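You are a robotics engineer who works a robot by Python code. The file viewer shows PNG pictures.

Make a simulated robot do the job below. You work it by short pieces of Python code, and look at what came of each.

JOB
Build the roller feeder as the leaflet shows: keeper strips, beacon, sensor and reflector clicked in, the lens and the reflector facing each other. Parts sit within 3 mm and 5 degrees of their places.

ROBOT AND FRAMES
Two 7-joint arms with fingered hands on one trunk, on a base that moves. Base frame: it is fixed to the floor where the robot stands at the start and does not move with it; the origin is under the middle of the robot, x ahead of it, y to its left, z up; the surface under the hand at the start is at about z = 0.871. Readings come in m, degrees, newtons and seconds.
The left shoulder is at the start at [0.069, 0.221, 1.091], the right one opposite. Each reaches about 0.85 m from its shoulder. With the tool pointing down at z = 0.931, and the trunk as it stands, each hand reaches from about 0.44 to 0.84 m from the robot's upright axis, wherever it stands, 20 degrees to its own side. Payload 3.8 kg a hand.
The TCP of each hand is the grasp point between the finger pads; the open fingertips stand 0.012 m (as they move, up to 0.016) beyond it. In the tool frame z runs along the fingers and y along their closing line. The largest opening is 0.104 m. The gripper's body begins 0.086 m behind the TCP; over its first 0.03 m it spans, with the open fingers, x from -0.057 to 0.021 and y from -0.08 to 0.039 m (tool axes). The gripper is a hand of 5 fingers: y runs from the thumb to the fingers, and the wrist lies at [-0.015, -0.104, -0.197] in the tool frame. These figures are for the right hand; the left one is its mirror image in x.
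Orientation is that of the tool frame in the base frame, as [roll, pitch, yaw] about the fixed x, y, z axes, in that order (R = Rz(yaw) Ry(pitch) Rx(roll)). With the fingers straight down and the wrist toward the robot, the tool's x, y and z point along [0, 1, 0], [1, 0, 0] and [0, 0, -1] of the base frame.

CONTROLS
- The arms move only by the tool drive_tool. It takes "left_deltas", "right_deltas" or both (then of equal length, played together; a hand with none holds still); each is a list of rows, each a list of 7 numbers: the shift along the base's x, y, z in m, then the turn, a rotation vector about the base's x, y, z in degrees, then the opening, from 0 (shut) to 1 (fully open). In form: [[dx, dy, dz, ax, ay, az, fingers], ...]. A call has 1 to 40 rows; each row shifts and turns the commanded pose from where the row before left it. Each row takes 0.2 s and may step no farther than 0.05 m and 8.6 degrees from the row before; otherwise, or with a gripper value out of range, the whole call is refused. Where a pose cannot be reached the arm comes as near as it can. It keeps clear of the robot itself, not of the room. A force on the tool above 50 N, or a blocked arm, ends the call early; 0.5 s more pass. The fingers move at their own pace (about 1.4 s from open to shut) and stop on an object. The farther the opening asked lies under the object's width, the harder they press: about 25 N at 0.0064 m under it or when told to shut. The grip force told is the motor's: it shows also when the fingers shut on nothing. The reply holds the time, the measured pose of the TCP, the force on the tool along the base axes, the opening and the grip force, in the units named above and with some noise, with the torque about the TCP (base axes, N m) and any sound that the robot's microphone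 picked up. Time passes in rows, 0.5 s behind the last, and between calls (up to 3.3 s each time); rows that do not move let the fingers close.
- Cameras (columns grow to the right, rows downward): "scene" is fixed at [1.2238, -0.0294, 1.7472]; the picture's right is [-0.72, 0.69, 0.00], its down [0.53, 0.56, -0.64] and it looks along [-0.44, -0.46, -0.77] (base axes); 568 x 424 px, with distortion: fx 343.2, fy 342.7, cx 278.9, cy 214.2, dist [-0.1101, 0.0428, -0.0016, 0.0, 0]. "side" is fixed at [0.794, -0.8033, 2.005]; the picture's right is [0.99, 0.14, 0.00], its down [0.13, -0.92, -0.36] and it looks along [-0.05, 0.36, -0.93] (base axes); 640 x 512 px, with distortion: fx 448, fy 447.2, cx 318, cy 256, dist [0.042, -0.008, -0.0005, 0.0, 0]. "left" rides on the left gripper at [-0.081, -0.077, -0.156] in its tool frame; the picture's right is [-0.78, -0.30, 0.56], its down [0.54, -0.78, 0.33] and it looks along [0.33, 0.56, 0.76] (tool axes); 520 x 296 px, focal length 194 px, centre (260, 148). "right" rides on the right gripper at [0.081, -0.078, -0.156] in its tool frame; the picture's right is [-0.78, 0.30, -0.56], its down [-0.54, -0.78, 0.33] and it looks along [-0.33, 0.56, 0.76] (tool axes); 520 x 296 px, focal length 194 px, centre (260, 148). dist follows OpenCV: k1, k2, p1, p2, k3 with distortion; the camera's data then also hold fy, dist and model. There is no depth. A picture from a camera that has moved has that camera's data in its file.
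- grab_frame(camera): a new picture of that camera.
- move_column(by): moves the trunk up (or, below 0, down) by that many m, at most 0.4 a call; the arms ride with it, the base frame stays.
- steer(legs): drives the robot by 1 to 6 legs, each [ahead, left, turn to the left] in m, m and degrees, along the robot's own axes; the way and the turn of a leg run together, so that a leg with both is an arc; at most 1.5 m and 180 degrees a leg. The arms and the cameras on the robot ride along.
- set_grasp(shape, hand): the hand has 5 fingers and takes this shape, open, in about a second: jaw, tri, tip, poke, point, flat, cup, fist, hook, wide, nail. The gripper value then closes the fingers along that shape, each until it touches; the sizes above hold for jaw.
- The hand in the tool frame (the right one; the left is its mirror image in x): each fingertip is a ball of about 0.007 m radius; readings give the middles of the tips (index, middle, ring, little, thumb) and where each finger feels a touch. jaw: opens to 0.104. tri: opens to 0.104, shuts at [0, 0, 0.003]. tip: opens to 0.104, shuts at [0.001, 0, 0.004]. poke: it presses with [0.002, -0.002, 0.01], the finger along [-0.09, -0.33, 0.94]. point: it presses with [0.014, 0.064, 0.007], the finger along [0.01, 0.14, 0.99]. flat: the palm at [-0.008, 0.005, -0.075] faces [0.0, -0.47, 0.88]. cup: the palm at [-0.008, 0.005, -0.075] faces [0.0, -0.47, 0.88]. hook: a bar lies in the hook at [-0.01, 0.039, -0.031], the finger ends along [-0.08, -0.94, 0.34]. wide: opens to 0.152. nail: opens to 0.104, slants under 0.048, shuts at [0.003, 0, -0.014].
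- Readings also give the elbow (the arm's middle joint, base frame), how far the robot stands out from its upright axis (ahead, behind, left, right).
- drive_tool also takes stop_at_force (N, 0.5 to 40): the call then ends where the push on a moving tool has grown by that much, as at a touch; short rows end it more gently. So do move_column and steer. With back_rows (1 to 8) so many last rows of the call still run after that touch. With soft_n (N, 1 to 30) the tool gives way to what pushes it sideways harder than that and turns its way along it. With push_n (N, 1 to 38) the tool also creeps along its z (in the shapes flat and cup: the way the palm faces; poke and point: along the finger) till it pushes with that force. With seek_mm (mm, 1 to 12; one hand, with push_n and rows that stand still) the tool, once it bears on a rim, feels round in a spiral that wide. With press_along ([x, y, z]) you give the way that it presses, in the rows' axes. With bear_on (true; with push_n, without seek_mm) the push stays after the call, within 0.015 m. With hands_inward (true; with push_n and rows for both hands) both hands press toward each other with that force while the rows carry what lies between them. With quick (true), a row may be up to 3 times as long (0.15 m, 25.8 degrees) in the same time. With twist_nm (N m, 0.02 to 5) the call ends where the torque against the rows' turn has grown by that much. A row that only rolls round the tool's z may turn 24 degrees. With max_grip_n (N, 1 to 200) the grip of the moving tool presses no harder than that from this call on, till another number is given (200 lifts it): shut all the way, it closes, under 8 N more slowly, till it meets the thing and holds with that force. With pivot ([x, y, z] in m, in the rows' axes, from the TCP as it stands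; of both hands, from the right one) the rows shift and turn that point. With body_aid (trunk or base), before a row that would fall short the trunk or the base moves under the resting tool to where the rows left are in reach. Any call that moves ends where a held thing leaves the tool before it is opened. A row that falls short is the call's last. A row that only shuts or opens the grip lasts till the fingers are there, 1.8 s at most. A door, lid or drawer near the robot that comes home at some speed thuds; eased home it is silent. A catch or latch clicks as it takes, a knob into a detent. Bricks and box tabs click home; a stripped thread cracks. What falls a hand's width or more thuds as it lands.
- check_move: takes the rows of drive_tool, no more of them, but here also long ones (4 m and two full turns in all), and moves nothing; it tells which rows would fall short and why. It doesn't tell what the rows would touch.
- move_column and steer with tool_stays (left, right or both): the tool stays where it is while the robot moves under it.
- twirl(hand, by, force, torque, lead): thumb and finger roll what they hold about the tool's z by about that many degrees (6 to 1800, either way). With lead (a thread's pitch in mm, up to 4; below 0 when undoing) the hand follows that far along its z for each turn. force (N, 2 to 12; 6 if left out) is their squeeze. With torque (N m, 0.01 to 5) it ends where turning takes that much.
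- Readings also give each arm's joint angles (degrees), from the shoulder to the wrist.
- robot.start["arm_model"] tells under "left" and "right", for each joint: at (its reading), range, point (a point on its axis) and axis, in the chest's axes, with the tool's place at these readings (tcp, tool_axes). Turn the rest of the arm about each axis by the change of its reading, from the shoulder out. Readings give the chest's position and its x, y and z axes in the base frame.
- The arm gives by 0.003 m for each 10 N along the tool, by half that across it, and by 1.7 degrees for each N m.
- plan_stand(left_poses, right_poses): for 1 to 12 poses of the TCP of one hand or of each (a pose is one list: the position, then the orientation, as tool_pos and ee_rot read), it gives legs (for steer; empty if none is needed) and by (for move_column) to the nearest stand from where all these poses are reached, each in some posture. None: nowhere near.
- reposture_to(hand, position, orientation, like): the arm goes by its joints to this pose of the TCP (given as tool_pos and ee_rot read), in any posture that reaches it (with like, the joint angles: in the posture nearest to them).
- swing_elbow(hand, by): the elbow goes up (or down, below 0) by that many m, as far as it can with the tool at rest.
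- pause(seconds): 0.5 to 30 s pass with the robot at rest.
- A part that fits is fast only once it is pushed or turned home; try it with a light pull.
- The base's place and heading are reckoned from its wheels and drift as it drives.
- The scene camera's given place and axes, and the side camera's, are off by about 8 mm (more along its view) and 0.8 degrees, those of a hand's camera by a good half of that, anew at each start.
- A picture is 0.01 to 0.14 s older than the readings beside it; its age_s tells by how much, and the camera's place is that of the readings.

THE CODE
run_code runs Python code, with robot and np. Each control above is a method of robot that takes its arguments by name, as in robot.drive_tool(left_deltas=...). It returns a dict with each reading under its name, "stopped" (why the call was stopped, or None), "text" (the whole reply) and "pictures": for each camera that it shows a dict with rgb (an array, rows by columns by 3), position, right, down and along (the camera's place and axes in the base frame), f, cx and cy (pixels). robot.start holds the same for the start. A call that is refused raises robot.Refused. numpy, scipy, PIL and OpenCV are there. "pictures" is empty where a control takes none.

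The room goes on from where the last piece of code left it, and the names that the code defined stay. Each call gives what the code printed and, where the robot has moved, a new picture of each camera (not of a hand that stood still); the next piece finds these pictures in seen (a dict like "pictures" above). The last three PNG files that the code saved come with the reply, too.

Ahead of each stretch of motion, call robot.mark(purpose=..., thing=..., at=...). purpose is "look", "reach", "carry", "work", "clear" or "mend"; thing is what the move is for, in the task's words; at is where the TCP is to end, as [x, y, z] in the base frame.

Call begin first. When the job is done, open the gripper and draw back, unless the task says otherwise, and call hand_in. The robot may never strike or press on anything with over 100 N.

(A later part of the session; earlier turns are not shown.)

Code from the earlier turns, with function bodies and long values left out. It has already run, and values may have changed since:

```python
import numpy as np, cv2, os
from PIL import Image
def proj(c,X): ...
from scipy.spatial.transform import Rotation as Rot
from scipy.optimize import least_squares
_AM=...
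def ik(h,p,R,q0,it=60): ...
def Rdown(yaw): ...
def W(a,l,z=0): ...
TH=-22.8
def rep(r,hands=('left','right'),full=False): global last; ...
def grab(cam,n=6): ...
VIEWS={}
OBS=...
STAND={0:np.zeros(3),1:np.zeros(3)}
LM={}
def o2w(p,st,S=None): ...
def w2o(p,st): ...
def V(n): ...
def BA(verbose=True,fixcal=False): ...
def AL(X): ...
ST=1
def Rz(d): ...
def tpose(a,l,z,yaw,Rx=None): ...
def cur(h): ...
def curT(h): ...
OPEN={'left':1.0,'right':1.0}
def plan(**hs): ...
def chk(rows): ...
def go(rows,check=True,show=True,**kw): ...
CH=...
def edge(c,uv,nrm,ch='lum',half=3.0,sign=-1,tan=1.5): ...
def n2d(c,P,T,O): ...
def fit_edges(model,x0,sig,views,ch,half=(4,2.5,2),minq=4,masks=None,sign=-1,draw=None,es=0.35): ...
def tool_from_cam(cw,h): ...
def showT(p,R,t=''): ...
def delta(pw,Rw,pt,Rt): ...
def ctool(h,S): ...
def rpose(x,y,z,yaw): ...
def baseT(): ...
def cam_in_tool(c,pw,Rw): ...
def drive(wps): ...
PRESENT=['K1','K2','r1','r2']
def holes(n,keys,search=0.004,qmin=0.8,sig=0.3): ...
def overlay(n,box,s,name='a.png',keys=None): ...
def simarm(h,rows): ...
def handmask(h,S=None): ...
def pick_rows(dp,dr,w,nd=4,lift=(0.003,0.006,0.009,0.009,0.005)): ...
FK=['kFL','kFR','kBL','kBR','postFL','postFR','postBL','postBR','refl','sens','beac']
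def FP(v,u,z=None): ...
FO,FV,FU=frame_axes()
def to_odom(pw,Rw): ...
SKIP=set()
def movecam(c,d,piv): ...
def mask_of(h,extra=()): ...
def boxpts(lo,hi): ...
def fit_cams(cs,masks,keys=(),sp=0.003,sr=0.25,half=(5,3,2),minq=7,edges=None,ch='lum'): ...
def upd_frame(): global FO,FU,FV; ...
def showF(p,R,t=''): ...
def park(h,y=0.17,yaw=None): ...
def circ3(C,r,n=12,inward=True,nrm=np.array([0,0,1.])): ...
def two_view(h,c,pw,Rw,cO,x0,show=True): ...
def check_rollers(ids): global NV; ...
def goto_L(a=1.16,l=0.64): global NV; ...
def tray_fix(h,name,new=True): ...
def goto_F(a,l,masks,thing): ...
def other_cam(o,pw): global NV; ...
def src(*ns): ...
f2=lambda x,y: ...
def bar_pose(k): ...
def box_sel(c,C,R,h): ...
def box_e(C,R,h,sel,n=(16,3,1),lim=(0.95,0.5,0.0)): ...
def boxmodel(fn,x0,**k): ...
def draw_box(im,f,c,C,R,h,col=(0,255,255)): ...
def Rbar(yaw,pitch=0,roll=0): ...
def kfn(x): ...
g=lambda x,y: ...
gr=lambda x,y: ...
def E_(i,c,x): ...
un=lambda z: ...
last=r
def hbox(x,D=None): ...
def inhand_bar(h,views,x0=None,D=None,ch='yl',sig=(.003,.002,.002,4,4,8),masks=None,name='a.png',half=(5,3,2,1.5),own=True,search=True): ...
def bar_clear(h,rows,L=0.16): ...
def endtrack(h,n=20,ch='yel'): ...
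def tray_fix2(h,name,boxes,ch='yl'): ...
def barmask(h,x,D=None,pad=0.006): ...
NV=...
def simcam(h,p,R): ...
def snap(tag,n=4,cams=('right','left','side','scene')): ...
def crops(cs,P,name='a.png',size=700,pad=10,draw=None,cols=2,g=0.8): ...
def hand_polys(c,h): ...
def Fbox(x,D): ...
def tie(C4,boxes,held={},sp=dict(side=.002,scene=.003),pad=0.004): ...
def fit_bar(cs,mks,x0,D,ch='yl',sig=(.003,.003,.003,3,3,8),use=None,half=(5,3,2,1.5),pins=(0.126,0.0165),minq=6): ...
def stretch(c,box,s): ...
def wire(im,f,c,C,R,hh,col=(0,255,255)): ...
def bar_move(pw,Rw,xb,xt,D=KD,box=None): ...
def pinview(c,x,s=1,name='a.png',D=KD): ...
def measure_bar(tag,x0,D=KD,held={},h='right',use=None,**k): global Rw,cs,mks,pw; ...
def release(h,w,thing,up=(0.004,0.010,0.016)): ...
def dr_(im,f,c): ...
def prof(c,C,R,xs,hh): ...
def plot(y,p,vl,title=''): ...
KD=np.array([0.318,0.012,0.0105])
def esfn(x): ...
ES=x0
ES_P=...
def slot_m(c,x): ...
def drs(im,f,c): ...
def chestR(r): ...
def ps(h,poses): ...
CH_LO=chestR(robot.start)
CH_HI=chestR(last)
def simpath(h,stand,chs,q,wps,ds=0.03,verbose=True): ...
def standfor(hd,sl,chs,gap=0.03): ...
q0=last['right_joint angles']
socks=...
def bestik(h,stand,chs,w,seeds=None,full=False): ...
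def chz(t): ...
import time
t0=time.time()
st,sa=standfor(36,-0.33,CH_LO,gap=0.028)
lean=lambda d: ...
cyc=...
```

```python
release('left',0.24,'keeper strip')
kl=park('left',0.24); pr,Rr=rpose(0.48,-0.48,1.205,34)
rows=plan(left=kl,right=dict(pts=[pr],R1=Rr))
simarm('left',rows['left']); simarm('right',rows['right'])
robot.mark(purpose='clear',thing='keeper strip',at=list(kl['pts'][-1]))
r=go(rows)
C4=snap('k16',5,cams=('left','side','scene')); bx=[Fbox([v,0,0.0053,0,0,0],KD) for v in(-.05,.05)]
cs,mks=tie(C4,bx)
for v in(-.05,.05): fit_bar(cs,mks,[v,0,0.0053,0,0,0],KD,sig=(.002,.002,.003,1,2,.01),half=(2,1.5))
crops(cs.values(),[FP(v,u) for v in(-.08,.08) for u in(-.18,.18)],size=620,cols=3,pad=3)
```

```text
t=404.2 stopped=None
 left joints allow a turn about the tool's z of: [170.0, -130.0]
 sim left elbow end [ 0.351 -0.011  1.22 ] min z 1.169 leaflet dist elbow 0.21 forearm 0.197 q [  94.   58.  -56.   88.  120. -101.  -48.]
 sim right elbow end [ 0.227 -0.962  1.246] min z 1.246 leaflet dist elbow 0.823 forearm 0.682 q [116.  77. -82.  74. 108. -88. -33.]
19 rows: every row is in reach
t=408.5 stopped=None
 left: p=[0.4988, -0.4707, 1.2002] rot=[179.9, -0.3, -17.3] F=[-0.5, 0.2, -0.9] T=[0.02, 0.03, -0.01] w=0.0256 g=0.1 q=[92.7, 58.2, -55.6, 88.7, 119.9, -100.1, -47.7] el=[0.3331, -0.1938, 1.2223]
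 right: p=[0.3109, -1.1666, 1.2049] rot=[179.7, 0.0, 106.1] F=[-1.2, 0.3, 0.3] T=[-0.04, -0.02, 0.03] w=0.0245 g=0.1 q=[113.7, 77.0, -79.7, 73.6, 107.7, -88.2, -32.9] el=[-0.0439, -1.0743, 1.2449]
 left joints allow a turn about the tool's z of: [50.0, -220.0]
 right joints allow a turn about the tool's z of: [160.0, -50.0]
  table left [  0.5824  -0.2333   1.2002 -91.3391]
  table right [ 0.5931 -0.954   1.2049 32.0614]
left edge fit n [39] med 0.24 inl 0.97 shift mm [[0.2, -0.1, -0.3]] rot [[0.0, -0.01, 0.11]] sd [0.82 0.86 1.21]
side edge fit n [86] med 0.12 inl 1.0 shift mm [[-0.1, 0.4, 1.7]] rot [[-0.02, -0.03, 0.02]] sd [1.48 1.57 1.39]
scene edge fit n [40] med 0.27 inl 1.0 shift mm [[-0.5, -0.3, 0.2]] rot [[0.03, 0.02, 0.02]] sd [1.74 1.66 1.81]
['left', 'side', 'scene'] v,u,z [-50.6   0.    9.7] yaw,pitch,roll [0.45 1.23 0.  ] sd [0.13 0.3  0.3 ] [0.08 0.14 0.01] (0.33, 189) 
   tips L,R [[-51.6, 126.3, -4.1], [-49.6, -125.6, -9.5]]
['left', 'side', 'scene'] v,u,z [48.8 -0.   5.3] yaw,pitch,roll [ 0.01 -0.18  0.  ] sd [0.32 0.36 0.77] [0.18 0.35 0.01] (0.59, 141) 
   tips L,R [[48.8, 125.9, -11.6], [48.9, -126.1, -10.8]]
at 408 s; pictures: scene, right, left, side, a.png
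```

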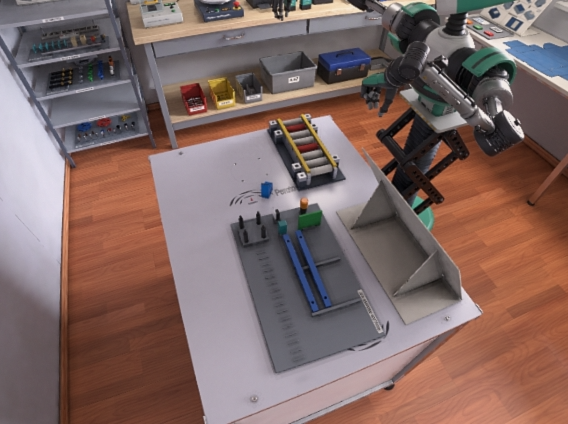

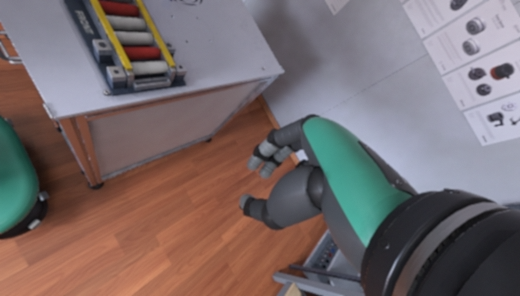

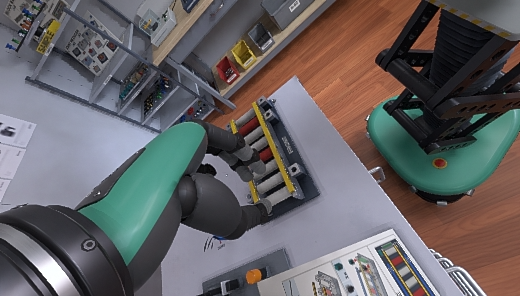

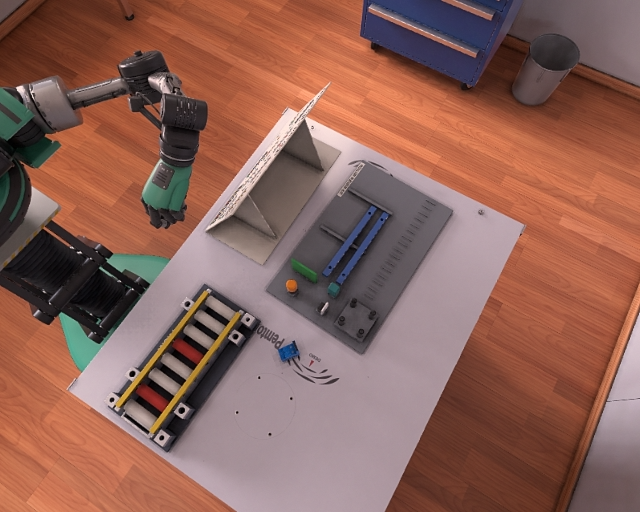

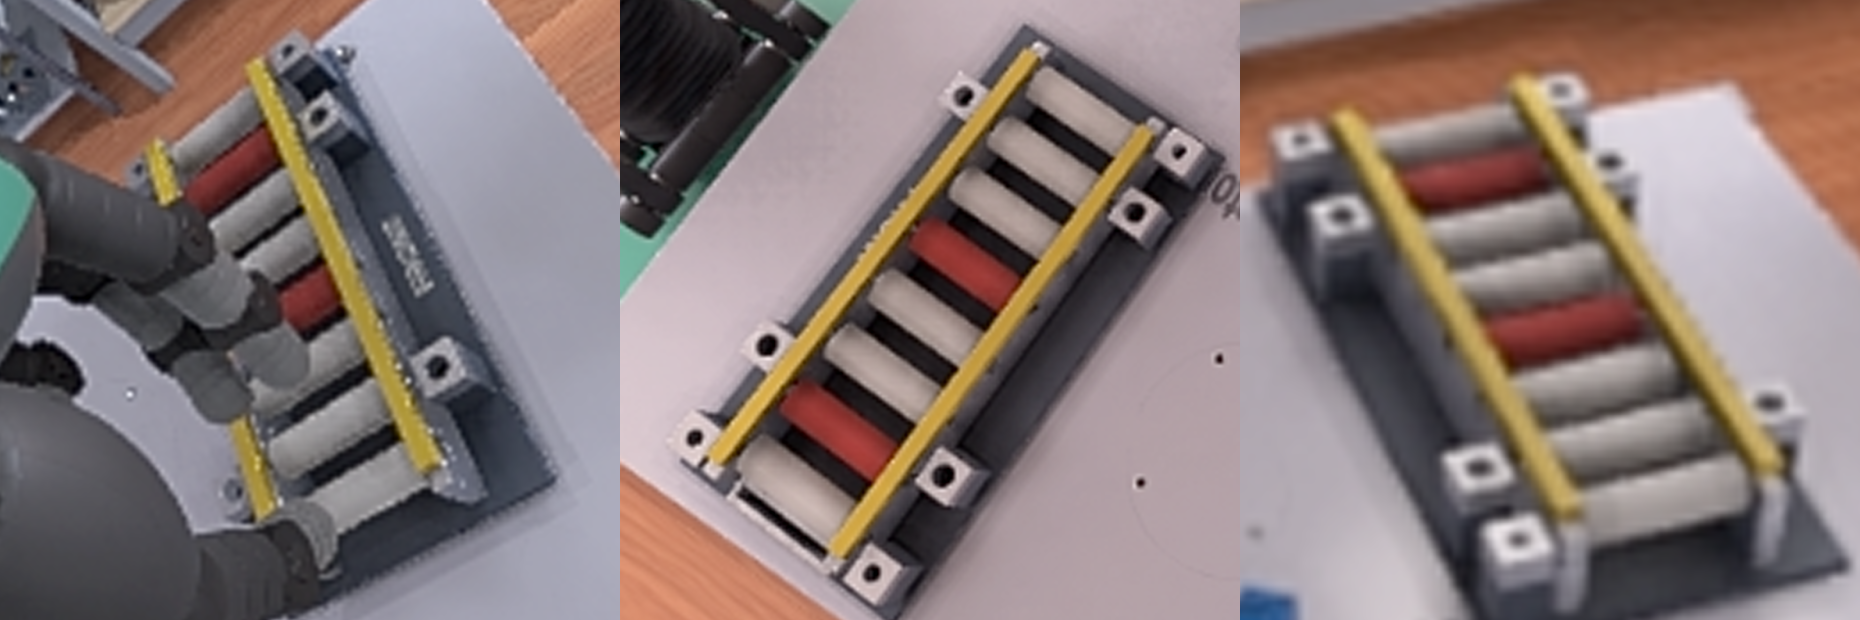

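```python
def kd(im,f,c):
    wire(im,f,c,*Fbox([-0.05,0,0.00525,0,0,0],KD))
S=grab('left',16); cl=dict(cs['left'],rgb=S['rgb'],f32=S['f32'])
SKIP.discard('wallF')
c15=V('Lk15'); c15=fit_cams([c15],[mask_of('left',[proj(c15,C+boxpts(-hh-.001,hh+.001)@R.T) for C,R,hh in bx])])[0][0]; SKIP.add('wallF')
out=[]
for c,u,r in((cl,0.13,22),(cl,-0.13,22),(c15,0.11,25),(cs['scene'],0.13,18)):
    uv=proj(c,FP(-0.05,u))[0].astype(int); im,f=stretch(c,(uv[0]-r,uv[1]-r,uv[0]+r,uv[1]+r),230/r); im2=im.copy(); kd(im2,f,c); out.append(np.vstack([cv2.resize(im,(460,460)),cv2.resize(im2,(460,460))]))
Image.fromarray(np.hstack(out)).save('a.png')
```

```text
edge fit n [60] med 0.17 inl 0.95 shift mm [[-1.3, -1.2, 0.2]] rot [[0.07, -0.03, -0.1]] sd [0.13 0.17 0.26]
at 408 s; pictures: a.png
```

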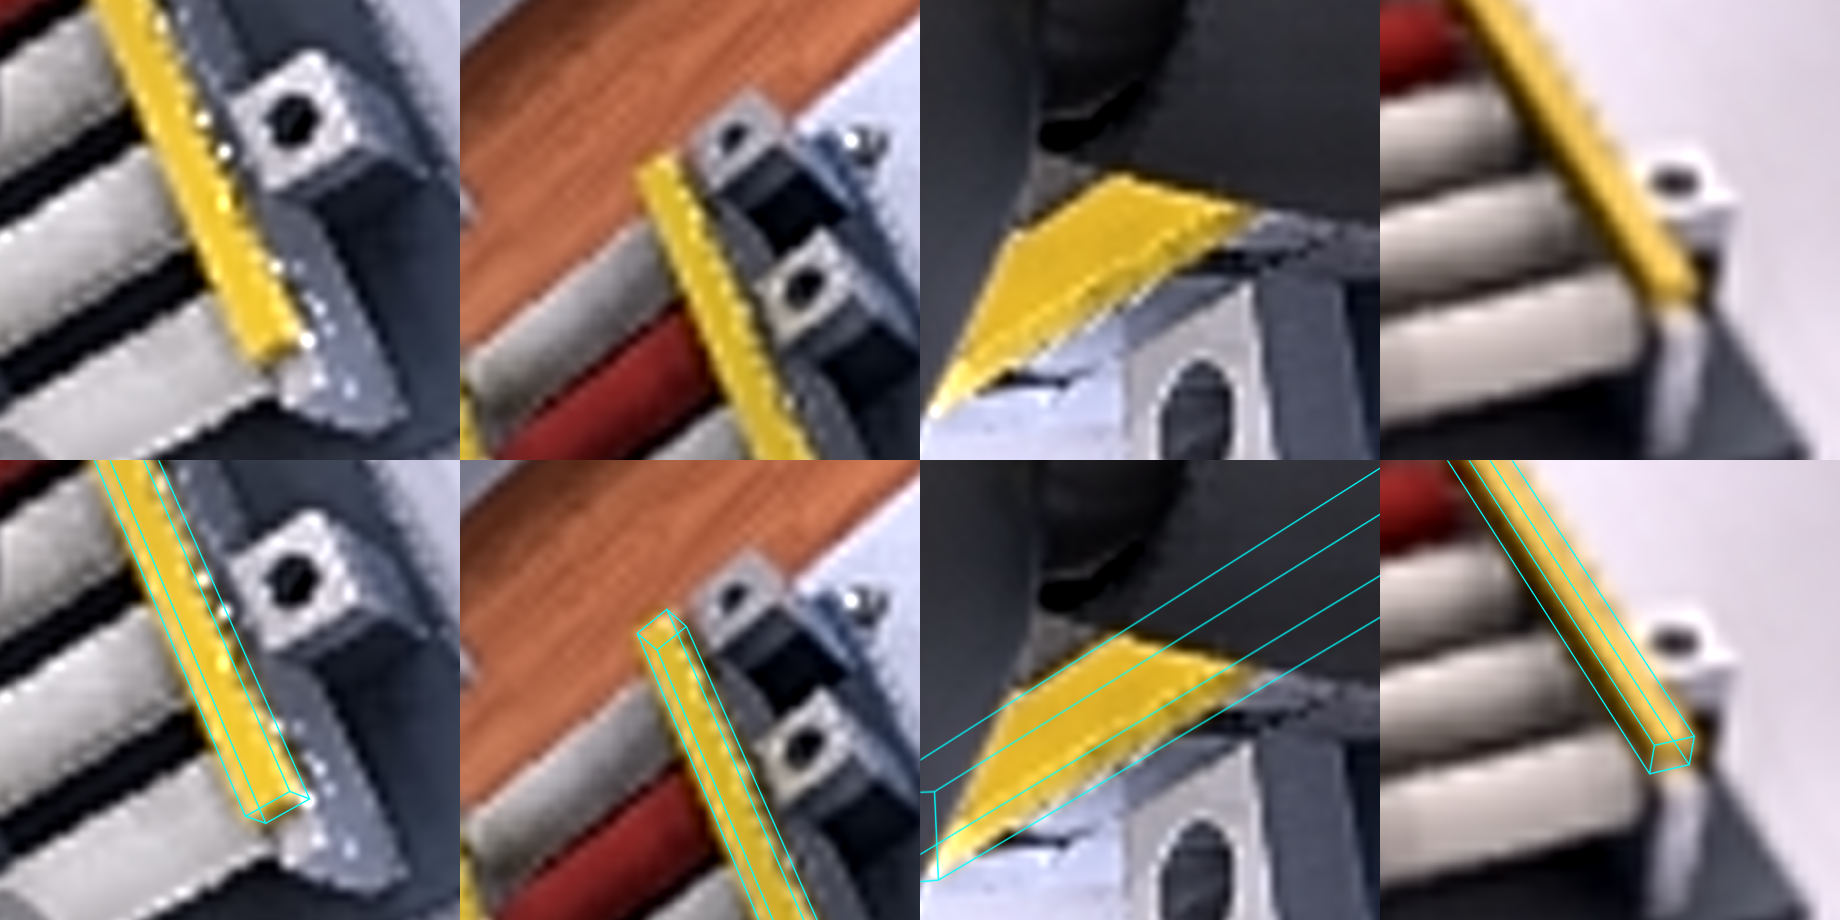

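```python
robot.mark(purpose='reach',thing='end stop',at=list(w2o(W(0.814,-0.13,0.94),ST)))
r=robot.set_grasp(shape='tip',hand='right'); rep(r,[]); OPEN['right']=1.0
drive([(0.124,-0.19,36)]); print(last.get('cut short'),curT('right'),curT('left'))
r=robot.move_column(by=-0.113); rep(r); print(curT('right'),curT('left'),chestR(last)[0])
NV+=1; ns=[f'R{NV}',f'L{NV}']
for n,h in zip(ns,('right','left')): VIEWS[n]=(grab(h,5),h,ST)
ims=[overlay(n,(0,0,520,296),2,None,keys=FK+['r1a','r1b','r2a','r2b','screwBL','screwFL','pA','pB','pC','pD','sensTop','beacTop','leafTR','leafTL','leafBR','leafBL'])[0] for n in ns]
Image.fromarray(np.vstack(ims)).save('a.png')
```

```text
t=409.4 stopped=None
legs [[0.078, 0.261, 37.839]] clear 0.0
t=412.4 stopped=None
base [ 0.1244 -0.1842 35.6614]
None [ 0.7965 -0.2904  1.2043 69.8614] [  0.3476   0.2716   1.1991 -54.2386]
t=414.6 stopped=None
 left: p=[0.4117, 0.0787, 1.0878] rot=[-179.7, -0.4, 19.9] F=[-0.2, 0.0, 0.2] T=[-0.01, -0.05, 0.0] w=0.0256 g=0.1 q=[81.1, 49.6, -23.3, 96.7, 110.0, -114.0, -36.5] el=[0.1737, 0.199, 1.0389]
 right: p=[0.6882, -0.585, 1.0932] rot=[179.8, 0.1, 143.9] F=[0.3, 0.7, 0.1] T=[0.0, 0.0, -0.03] w=0.0951 g=0.1 q=[82.5, 77.3, -28.4, 80.8, 98.4, -98.9, -28.4] el=[0.3829, -0.7203, 1.0828]
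[ 0.7959 -0.2911  1.0932 69.8617] [  0.3476   0.271    1.0878 -54.1365] [ 0.0307 -0.0009  1.0929]
at 418 s; pictures: scene, right, left, side, a.png
```

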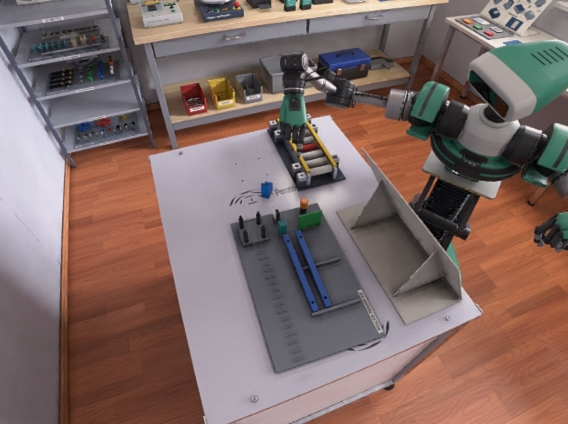

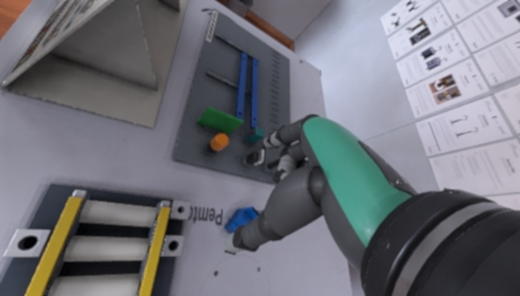

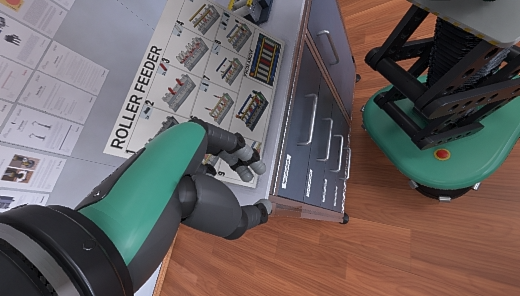

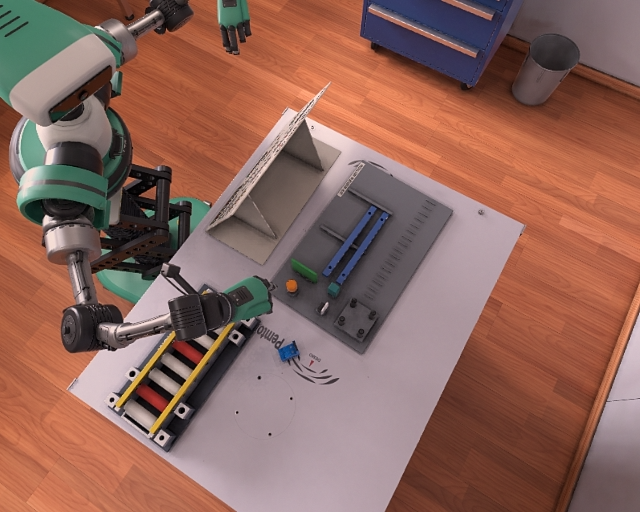

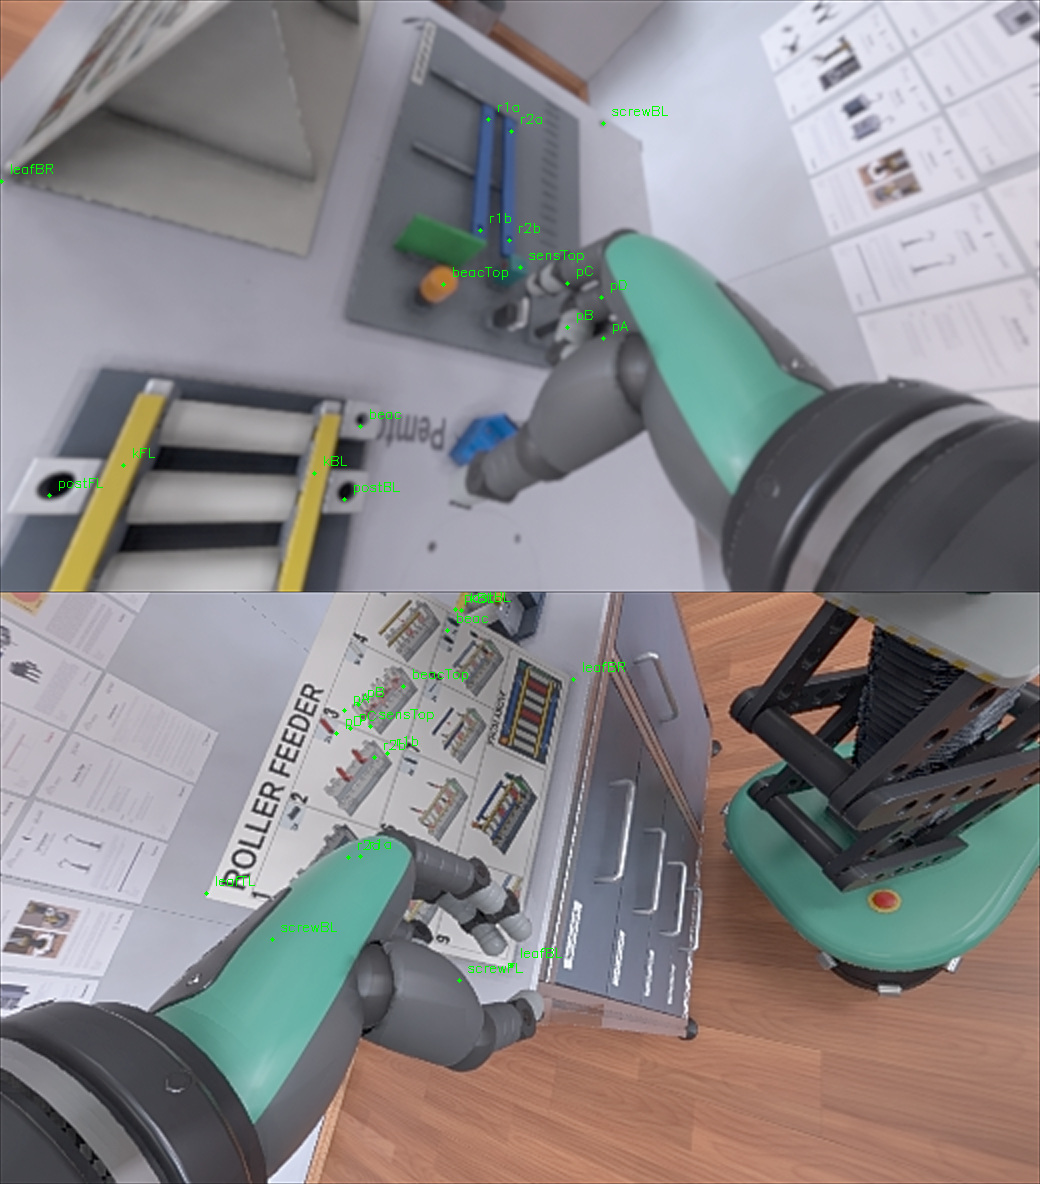

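```python
holes(ns[0],['postFL','beac','postBL','r1b','r2b','r1a','r2a'],search=0.010,qmin=0.7); BA(False); upd_frame(); print(baseT(),curT('right'))
im,f=overlay(ns[0],(0,30,330,296),3,None,keys=FK+['r1a','r1b','r2a','r2b','sensTop','beacTop']); draw_box(im,f,V(ns[0]),*esfn(ES)[0]); Image.fromarray(im).save('a.png')
leany=lambda d:Rot.from_euler('y',d,degrees=True).as_matrix()
print((Rdown(87)@leany(-10))[:,2])
p,R=tpose(ES[0],ES[1]-0.001,0.972,ES[3]+90,leany(-10))
k=dict(pts=[p+[0,0,0.04],p],R1=R,w=0.20,rspan=(0,0.8),wspan=(0,0.7),rad=0.05)
rows=plan(right=k); simarm('right',rows['right']); chk(rows)
```

```text
R60 holes [('beac', [0.4, -3.5]), ('postBL', [0.6, -4.2]), ('r1b', [-0.2, -1.7]), ('r2b', [-0.6, -1.6]), ('r2a', [-0.8, -1.3])]
[ 0.1252 -0.1882 35.5422] [ 0.7963 -0.2963  1.0932 69.7425]
[ 0.1734 -0.0091 -0.9848]
 sim right elbow end [ 0.576 -0.443  1.032] min z 1.032 leaflet dist elbow 0.281 forearm 0.148 q [ 74.  61. -37.  86.  88. -81. -39.]
8 rows: every row is in reach
at 420 s; pictures: scene, side, a.png
```

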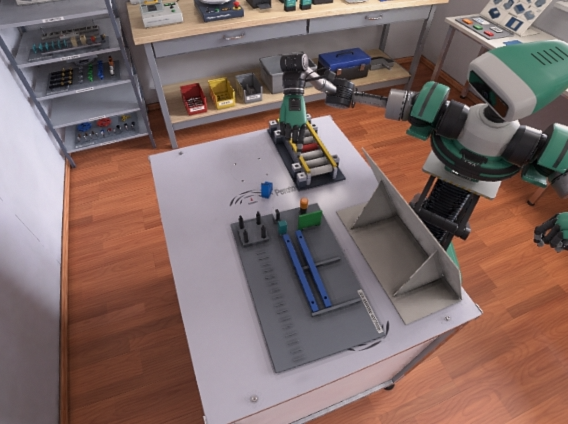

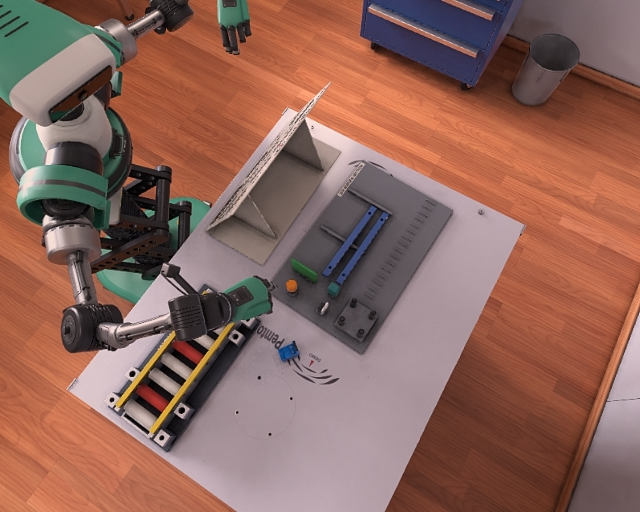

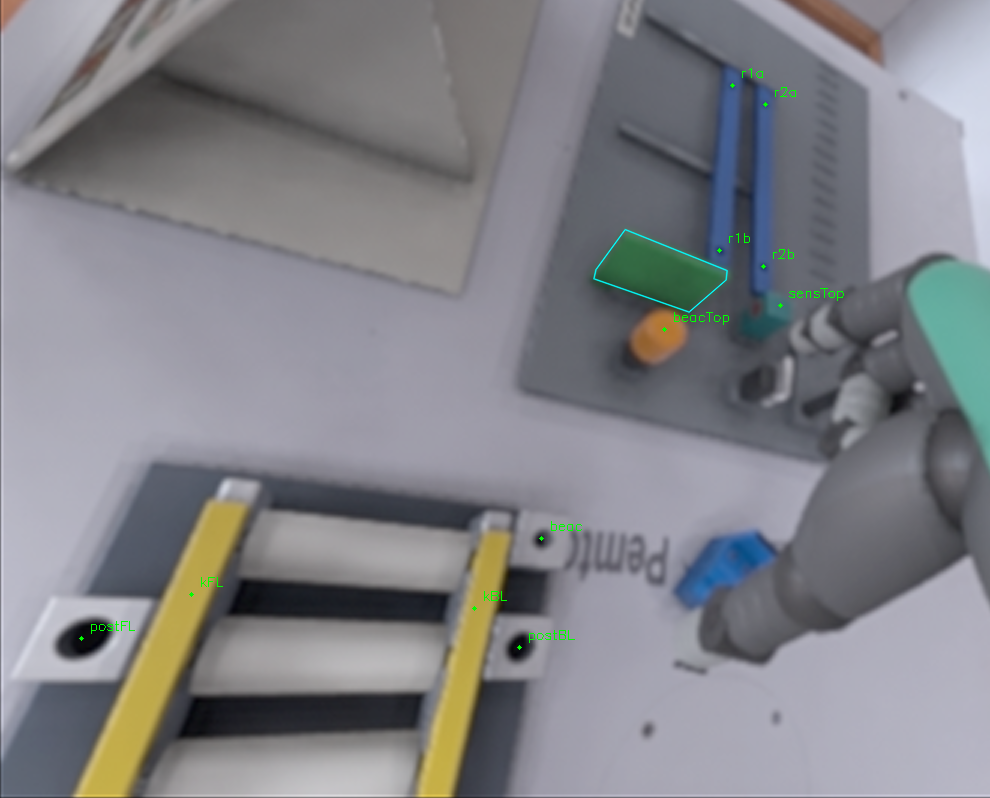

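```python
robot.mark(purpose='reach',thing='end stop',at=list(p))
r=robot.swing_elbow(hand='right',by=0.11); rep(r,['right'])
rows=plan(right=k); simarm('right',rows['right'])
r=go(rows); print(AL(o2w(last['right_elbow'],ST)),last['right_fingertips'])
C4=snap('e1',5,cams=('right','side','scene'))
crops(C4.values(),ES_P,size=620,cols=3,pad=25,draw=lambda im,f,c:draw_box(im,f,c,*esfn(ES)[0]))
```

```text
t=423.6 stopped=None
 right: p=[0.6899, -0.5847, 1.0916] rot=[-180.0, 0.0, 143.9] F=[0.2, 1.0, 0.0] T=[-0.01, 0.05, -0.04] w=0.0951 g=0.0 q=[163.2, 81.8, -124.2, 80.9, 114.6, -86.4, -32.1] el=[0.3533, -0.7338, 1.1357]
 right hand out of reach, approached as far as the arm can: row 1
 sim right elbow end [ 0.558 -0.468  1.162] min z 1.139 leaflet dist elbow 0.325 forearm 0.152 q [ 142.   66. -128.   86.  123.  -56.  -46.]
8 rows: every row is in reach
t=426.2 stopped=None
 right: p=[0.75, -0.4294, 0.9727] rot=[-180.0, 9.9, 161.7] F=[0.8, 0.0, 0.7] T=[0.0, 0.01, 0.0] w=0.0209 g=0.2 q=[136.4, 67.9, -120.0, 86.2, 119.1, -58.2, -44.6] el=[0.4129, -0.6866, 1.1464]
 right joints allow a turn about the tool's z of: [220.0, -90.0]
  table right [ 0.8133 -0.1297  0.9727 87.5422]
[ 0.5592 -0.4692  1.1464] [[0.0002, 0.0171, 0.0042], [-0.0091, -0.0037, -0.0469], [-0.0244, -0.0069, -0.0555], [-0.0363, -0.0083, -0.0628], [0.0002, -0.0196, 0.0031]]
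at 426 s; pictures: scene, right, side, a.png
```

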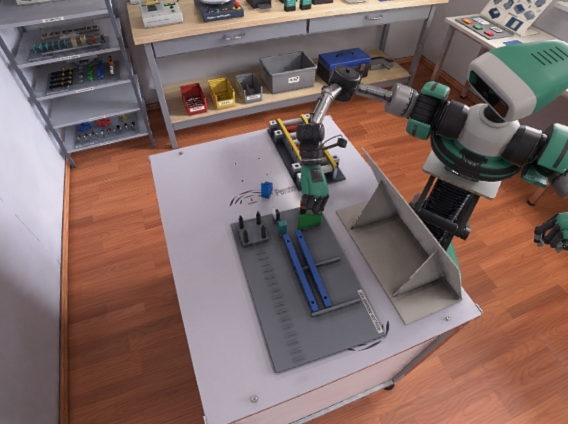

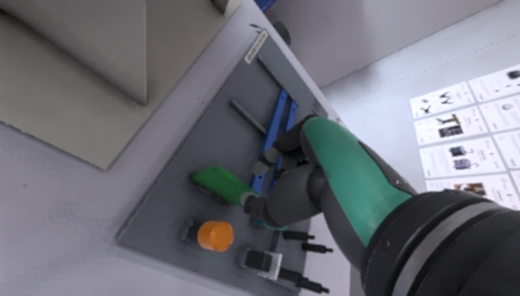

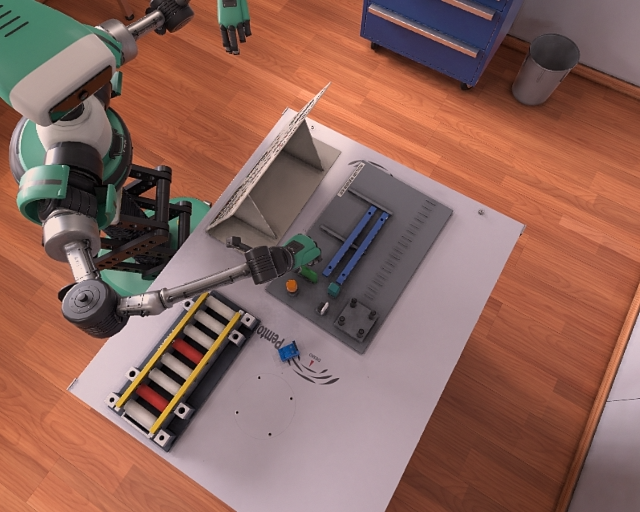

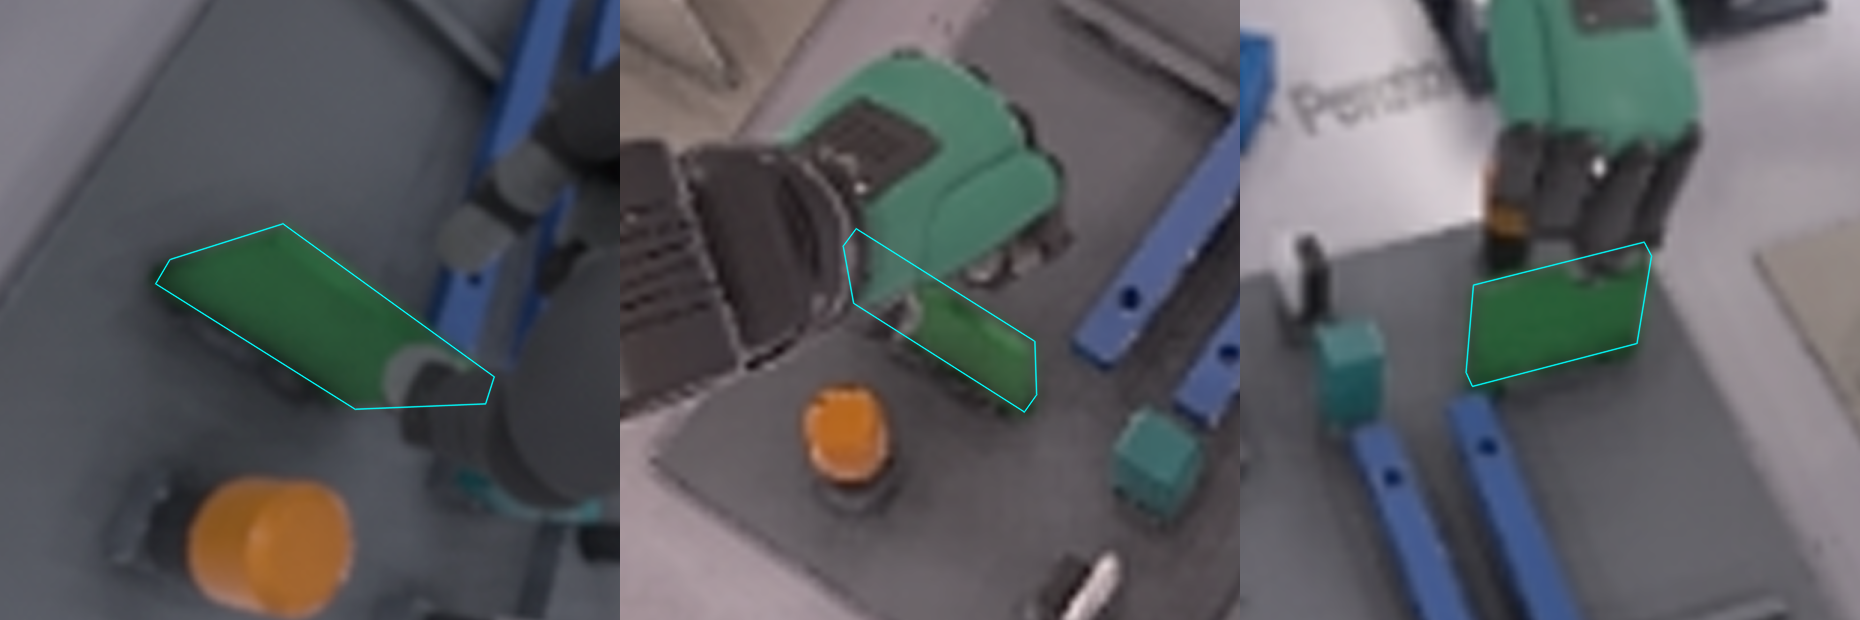

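```python
PRESENT_=PRESENT
def fix_on(h,name,Efn,ch,hol=(),sp=.0015,sr=.15,minq=4,half=(3,2,1.5),sign=-1):
    "camera from the outline of known things (Efn(c)->P,T,O) and known holes"
    c=V(name); mk=handmask(h)
    if hol: holes(name,hol,search=0.004)
    ob=[o for o in OBS if o[0]==name]; sg=np.r_[[sp]*3,[np.radians(sr)]*3]; z=np.zeros(6); E=Efn(c)
    for hf in half:
        cc=movecam(c,z*sg,c['position']); uv,nr=n2d(cc,*E); off,q=edge(cc,uv,nr,ch,hf,sign); ok=(q>minq)&mk(uv); e=uv+nr*off[:,None]
        def res(z):
            cc=movecam(c,z*sg,c['position'])
            return np.concatenate([(((proj(cc,E[0])-e)*nr).sum(1)/0.6)[ok]]+[(proj(cc,LM[o[1]])[0]-o[2])/0.4 for o in ob]+[z])
        s=least_squares(res,z,loss='cauchy',f_scale=2); z=s.x
    cc=movecam(c,z*sg,c['position']); print('n',ok.sum(),'med',np.median(np.abs(s.fun)).round(2),'shift',(AL(z[:3]*sg[:3])*1e3).round(1),np.degrees(z[3:]*sg[3:]).round(2))
    pw,Rw=tool_from_cam(cc,h); showT(pw,Rw,'vis'); print('   read',curT(h)); return cc,pw,Rw
b=esfn(ES)[0]
ce1,pw,Rw=fix_on('right','Re1',lambda c:box_e(*b,box_sel(c,*b),n=(10,1,6),lim=(.85,0,.7)),'green',hol=['r1b'])
pt=W(ES[0],ES[1]+0.0008,0.939); Rt=Rz(TH)@Rdown(ES[3]+90)@leany(-10)
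dp,dr=delta(pw,Rw,pt,Rt); print(dp,dr)
assert np.abs(dp[:2]).max()<0.005
rows=pick_rows(dp,dr,0.20,lift=(0.002,0.004,0.006,0.008,0.008,0.004))
robot.mark(purpose='reach',thing='end stop',at=list(cur('right')[0]+dp))
r=go({'right':rows},check=False,max_grip_n=10); print(last['right_fingertips'])
C4=snap('e2',5,cams=('right','side','scene')); crops(C4.values(),ES_P+[0,0,0.02],size=620,cols=3,pad=25)
```

```text
Re1 holes [('r1b', [0.7, -0.2])]
n 25 med 0.25 shift [-0.6 -0.2 -0.4] [-0.02  0.03 -0.03]
vis a,l,z [ 0.8108 -0.1298  0.9722] yaw 87.67 lean a,l [ 9.81 -0.3 ]
   read [ 0.8133 -0.1297  0.9727 87.5422]
[ 0.0034 -0.     -0.0332] [-0.1405 -0.0968 -0.1393]
t=429.9 stopped=None
 right: p=[0.7531, -0.43, 0.9714] rot=[179.9, 10.0, 161.7] F=[-0.6, -0.2, -0.9] T=[0.01, 0.0, 0.01] w=0.0024 g=9.8 q=[134.1, 67.7, -117.5, 85.1, 118.6, -58.7, -44.9] el=[0.4161, -0.6873, 1.1428]
 right_touch: [[0.0016, 0.0033, 0.0044], None, None, None, [0.0015, -0.0029, 0.003]]
 right joints allow a turn about the tool's z of: [220.0, -90.0]
  table right [ 0.8164 -0.1295  0.9714 87.5595]
[[0.0018, 0.0075, 0.0046], [-0.0096, -0.0018, -0.0589], [-0.0244, -0.0061, -0.0652], [-0.0375, -0.0067, -0.0703], [0.0, -0.008, 0.003]]
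at 430 s; pictures: scene, right, side, a.png
```

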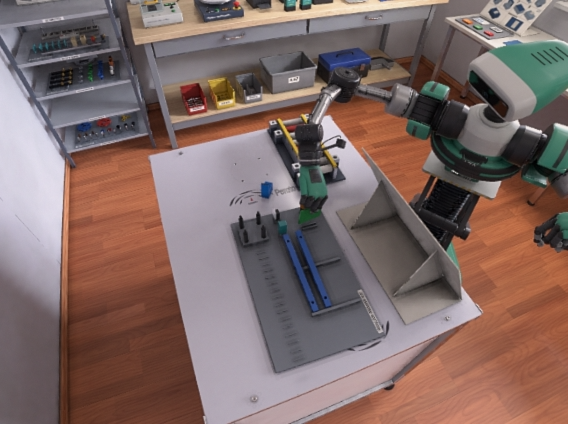

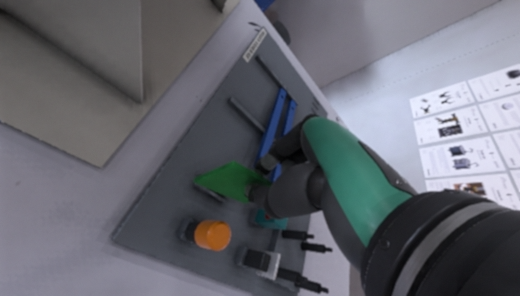

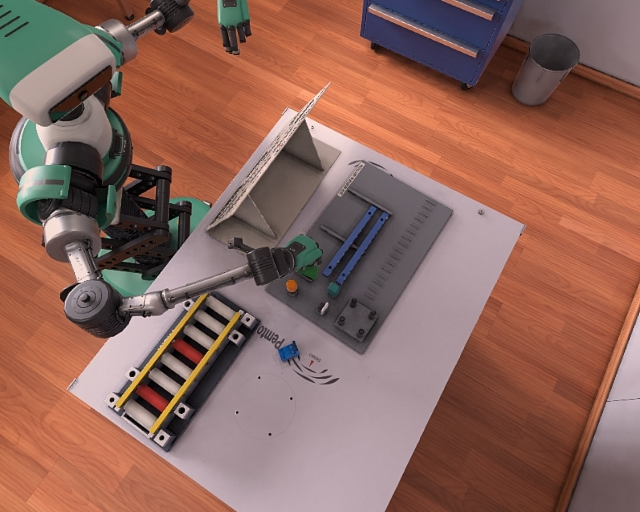

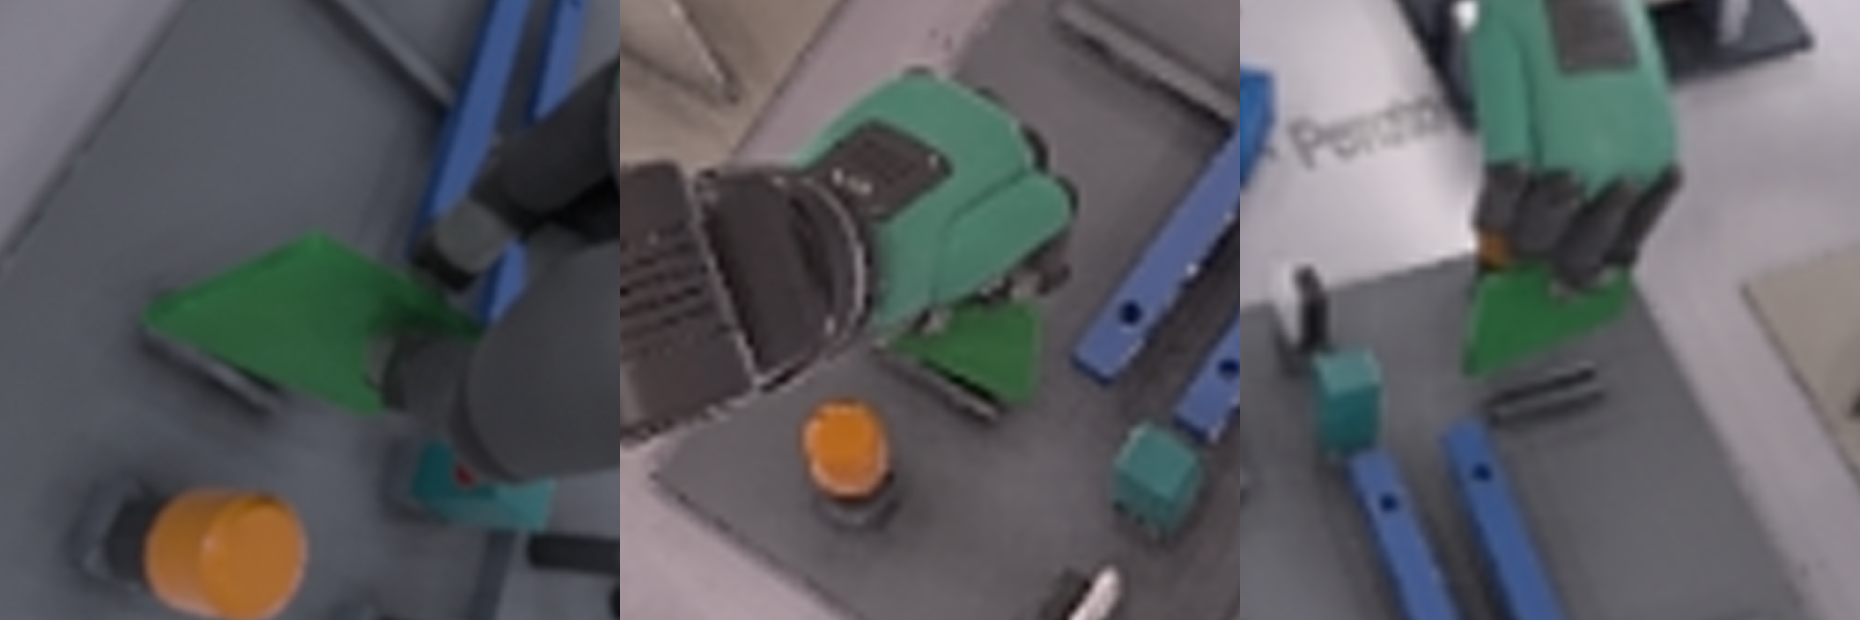

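```python
def toolpose_w(h):
    p,R=cur(h); return o2w(p,ST),Rz(np.degrees(STAND[ST][2]))@R
def Hbox(x,D,R0=np.eye(3)):
    "thing in tool axes: x[:3] = point at the middle of its top face, x[3:6] = rotation vector (deg); own z points down"
    R=Rot.from_rotvec(x[3:6],degrees=True).as_matrix()@R0; return np.array(x[:3])+R[:,2]*D[2]/2,R,np.array(D)/2
def blob_score(c,ch,C,R,hh,mk,im):
    q=proj(c,C+boxpts(-hh,hh)@R.T); m=np.zeros(im.shape,np.uint8); cv2.fillConvexPoly(m,np.round(cv2.convexHull(q.astype(np.float32))*8).astype(np.int32),1,cv2.LINE_8,3); return im[m>0].sum()
ESD=np.array([0.074,0.006,0.071])
_,pw,Rw=fix_on('right','Re2',lambda c:circ3(LM['r1b'],0.0039),'lum',hol=['r1b'],sp=0.001)
vs=[dict(ctool('right',VIEWS['Re2'][0]),inf=0.001),cam_in_tool(C4['side'],pw,Rw),cam_in_tool(C4['scene'],pw,Rw)]
R0=leany(10)
from scipy.optimize import minimize
ims=[np.clip(c['rgb'].astype(np.float32)@CH['green'],0,40)-8 for c in vs]
x0=np.array([0.001,0,-0.0075,0,0,0.]); best=max(((sum(blob_score(c,'green',*Hbox(x0+[0,0,0,a,b,g_],ESD,R0),None,im) for c,im in zip(vs,ims)),a,b,g_) for a in range(-16,17,4) for b in range(-12,13,4) for g_ in range(-12,13,3)))
print(best); x0[3:]=best[1:]
def esh(x): return [Hbox(x[:6],x[6:9],R0)]
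x=np.r_[x0,ESD]
hm=mask_of('right',[np.array([[240,185],[262,178],[262,225],[240,215]])])
for it in range(2): x,sd,q=fit_edges(boxmodel(esh,x,n=(10,1,10),lim=(.85,0,.85)),x,[.002,.0015,.002,4,4,4,.002,.0005,.003],vs,'green',half=(4,2.5,2),minq=4,masks=[hm,None,None])
print((x[:3]*1e3).round(1),x[3:6].round(1),(x[6:]*1e3).round(1),sd.round(4),q); xE=x
C,R,hh=esh(x)[0]; crops(vs,C+boxpts(-hh,hh)@R.T,size=620,cols=3,pad=12,draw=lambda im,f,c:wire(im,f,c,C,R,hh))
```

```text
Re2 holes []
n 0 med 0.0 shift [0. 0. 0.] [0. 0. 0.]
vis a,l,z [ 0.8164 -0.1294  0.9711] yaw 87.7 lean a,l [ 9.91 -0.29]
   read [ 0.8164 -0.1295  0.9714 87.5595]
(np.float64(38479.0), 4, 0, -6)
[-0.3  1.8 -8.7] [ 5.2  0.7 -9.7] [72.1  5.2 68.1] [0.0002 0.0003 0.0006 0.3284 0.375  0.3713 0.0004 0.0004 0.0008] (0.13, 77)
at 430 s; pictures: a.png
```

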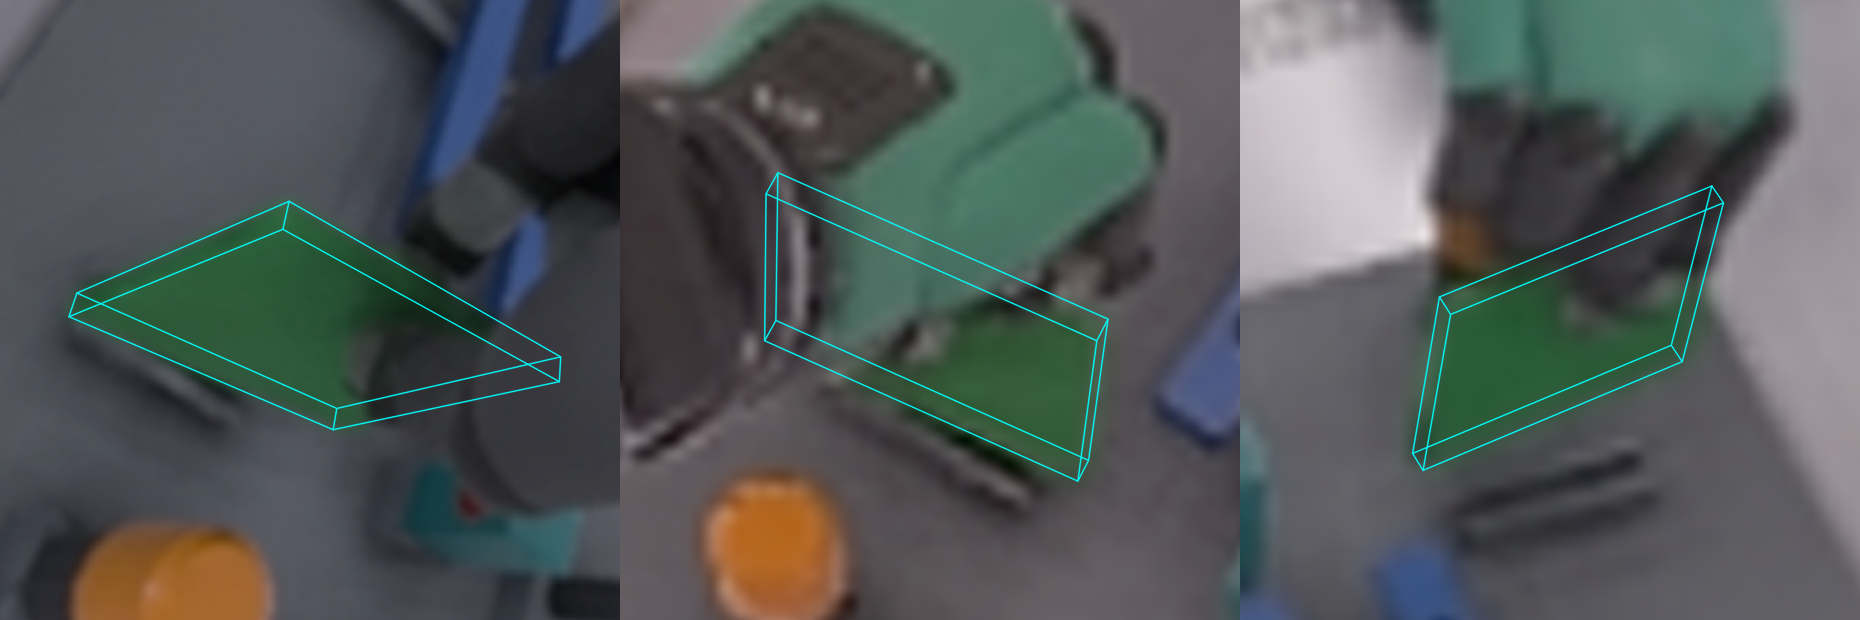

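```python
def place_pose(top_w,Rw_obj,xh,R0=np.eye(3)):
    "tool pose (world) that brings the held thing's top point and axes to the given ones"
    Rh=Rot.from_rotvec(xh[3:6],degrees=True).as_matrix()@R0; Rt=Rw_obj@Rh.T; return top_w-Rt@np.array(xh[:3]),Rt
RES=np.array([-FV,FU,[0,0,-1.]]).T; ESD=np.array([0.072,0.0056,0.069])
pt,Rt=place_pose(FP(0,-0.172,0.896+0.010+ESD[2]),RES,xE,R0); showF(pt,Rt,'target')
p,R=to_odom(pt,Rt); p0,_=cur('right')
k=dict(pts=[p0*[1,1,0]+[0,0,1.03],p*[1,1,0]+[0,0,1.03],p],R1=R,rspan=(0.08,0.8),rad=0.04)
rows=plan(right=k); simarm('right',rows['right'])
robot.mark(purpose='carry',thing='end stop',at=list(p))
r=go(rows); print(AL(o2w(last['right_elbow'],ST)),last['right_fingertips'])
C4=snap('e3',5,cams=('right','side','scene')); crops(C4.values(),[FP(v,u,z) for v in(-.08,.08) for u in(-.2,-.12) for z in(.89,.98)],size=620,cols=3,pad=5,draw=drs)
```

```text
target v,u,z-top [   1.1 -173.    38.1] yaw 81.3 lean v,u [10.99  5.09]
 sim right elbow end [ 0.38  -0.606  1.02 ] min z 1.004 leaflet dist elbow 0.322 forearm 0.155 q [ 136.  121.  -82.   68.  106. -111.  -88.]
17 rows: every row is in reach
t=433.8 stopped=None
 right: p=[0.4814, -0.8877, 0.9646] rot=[173.3, 10.0, 152.5] F=[0.4, -0.5, 0.2] T=[-0.01, 0.02, -0.01] w=0.001 g=10.2 q=[112.9, 122.9, -79.2, 67.5, 122.6, -101.3, -93.4] el=[0.1758, -0.7701, 1.0652]
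 right_touch: [[0.0022, 0.0026, 0.0039], None, None, None, [0.0019, -0.0031, 0.0032]]
 right joints allow a turn about the tool's z of: [260.0, -80.0]
  table right [ 0.68   -0.6439  0.9646 79.5108]
[ 0.3539 -0.6142  1.0652] [[0.0018, 0.0075, 0.0046], [-0.0096, -0.0018, -0.0589], [-0.025, -0.0035, -0.0646], [-0.0367, -0.0047, -0.0698], [0.0008, -0.008, 0.0029]]
at 434 s; pictures: scene, right, side, a.png
```

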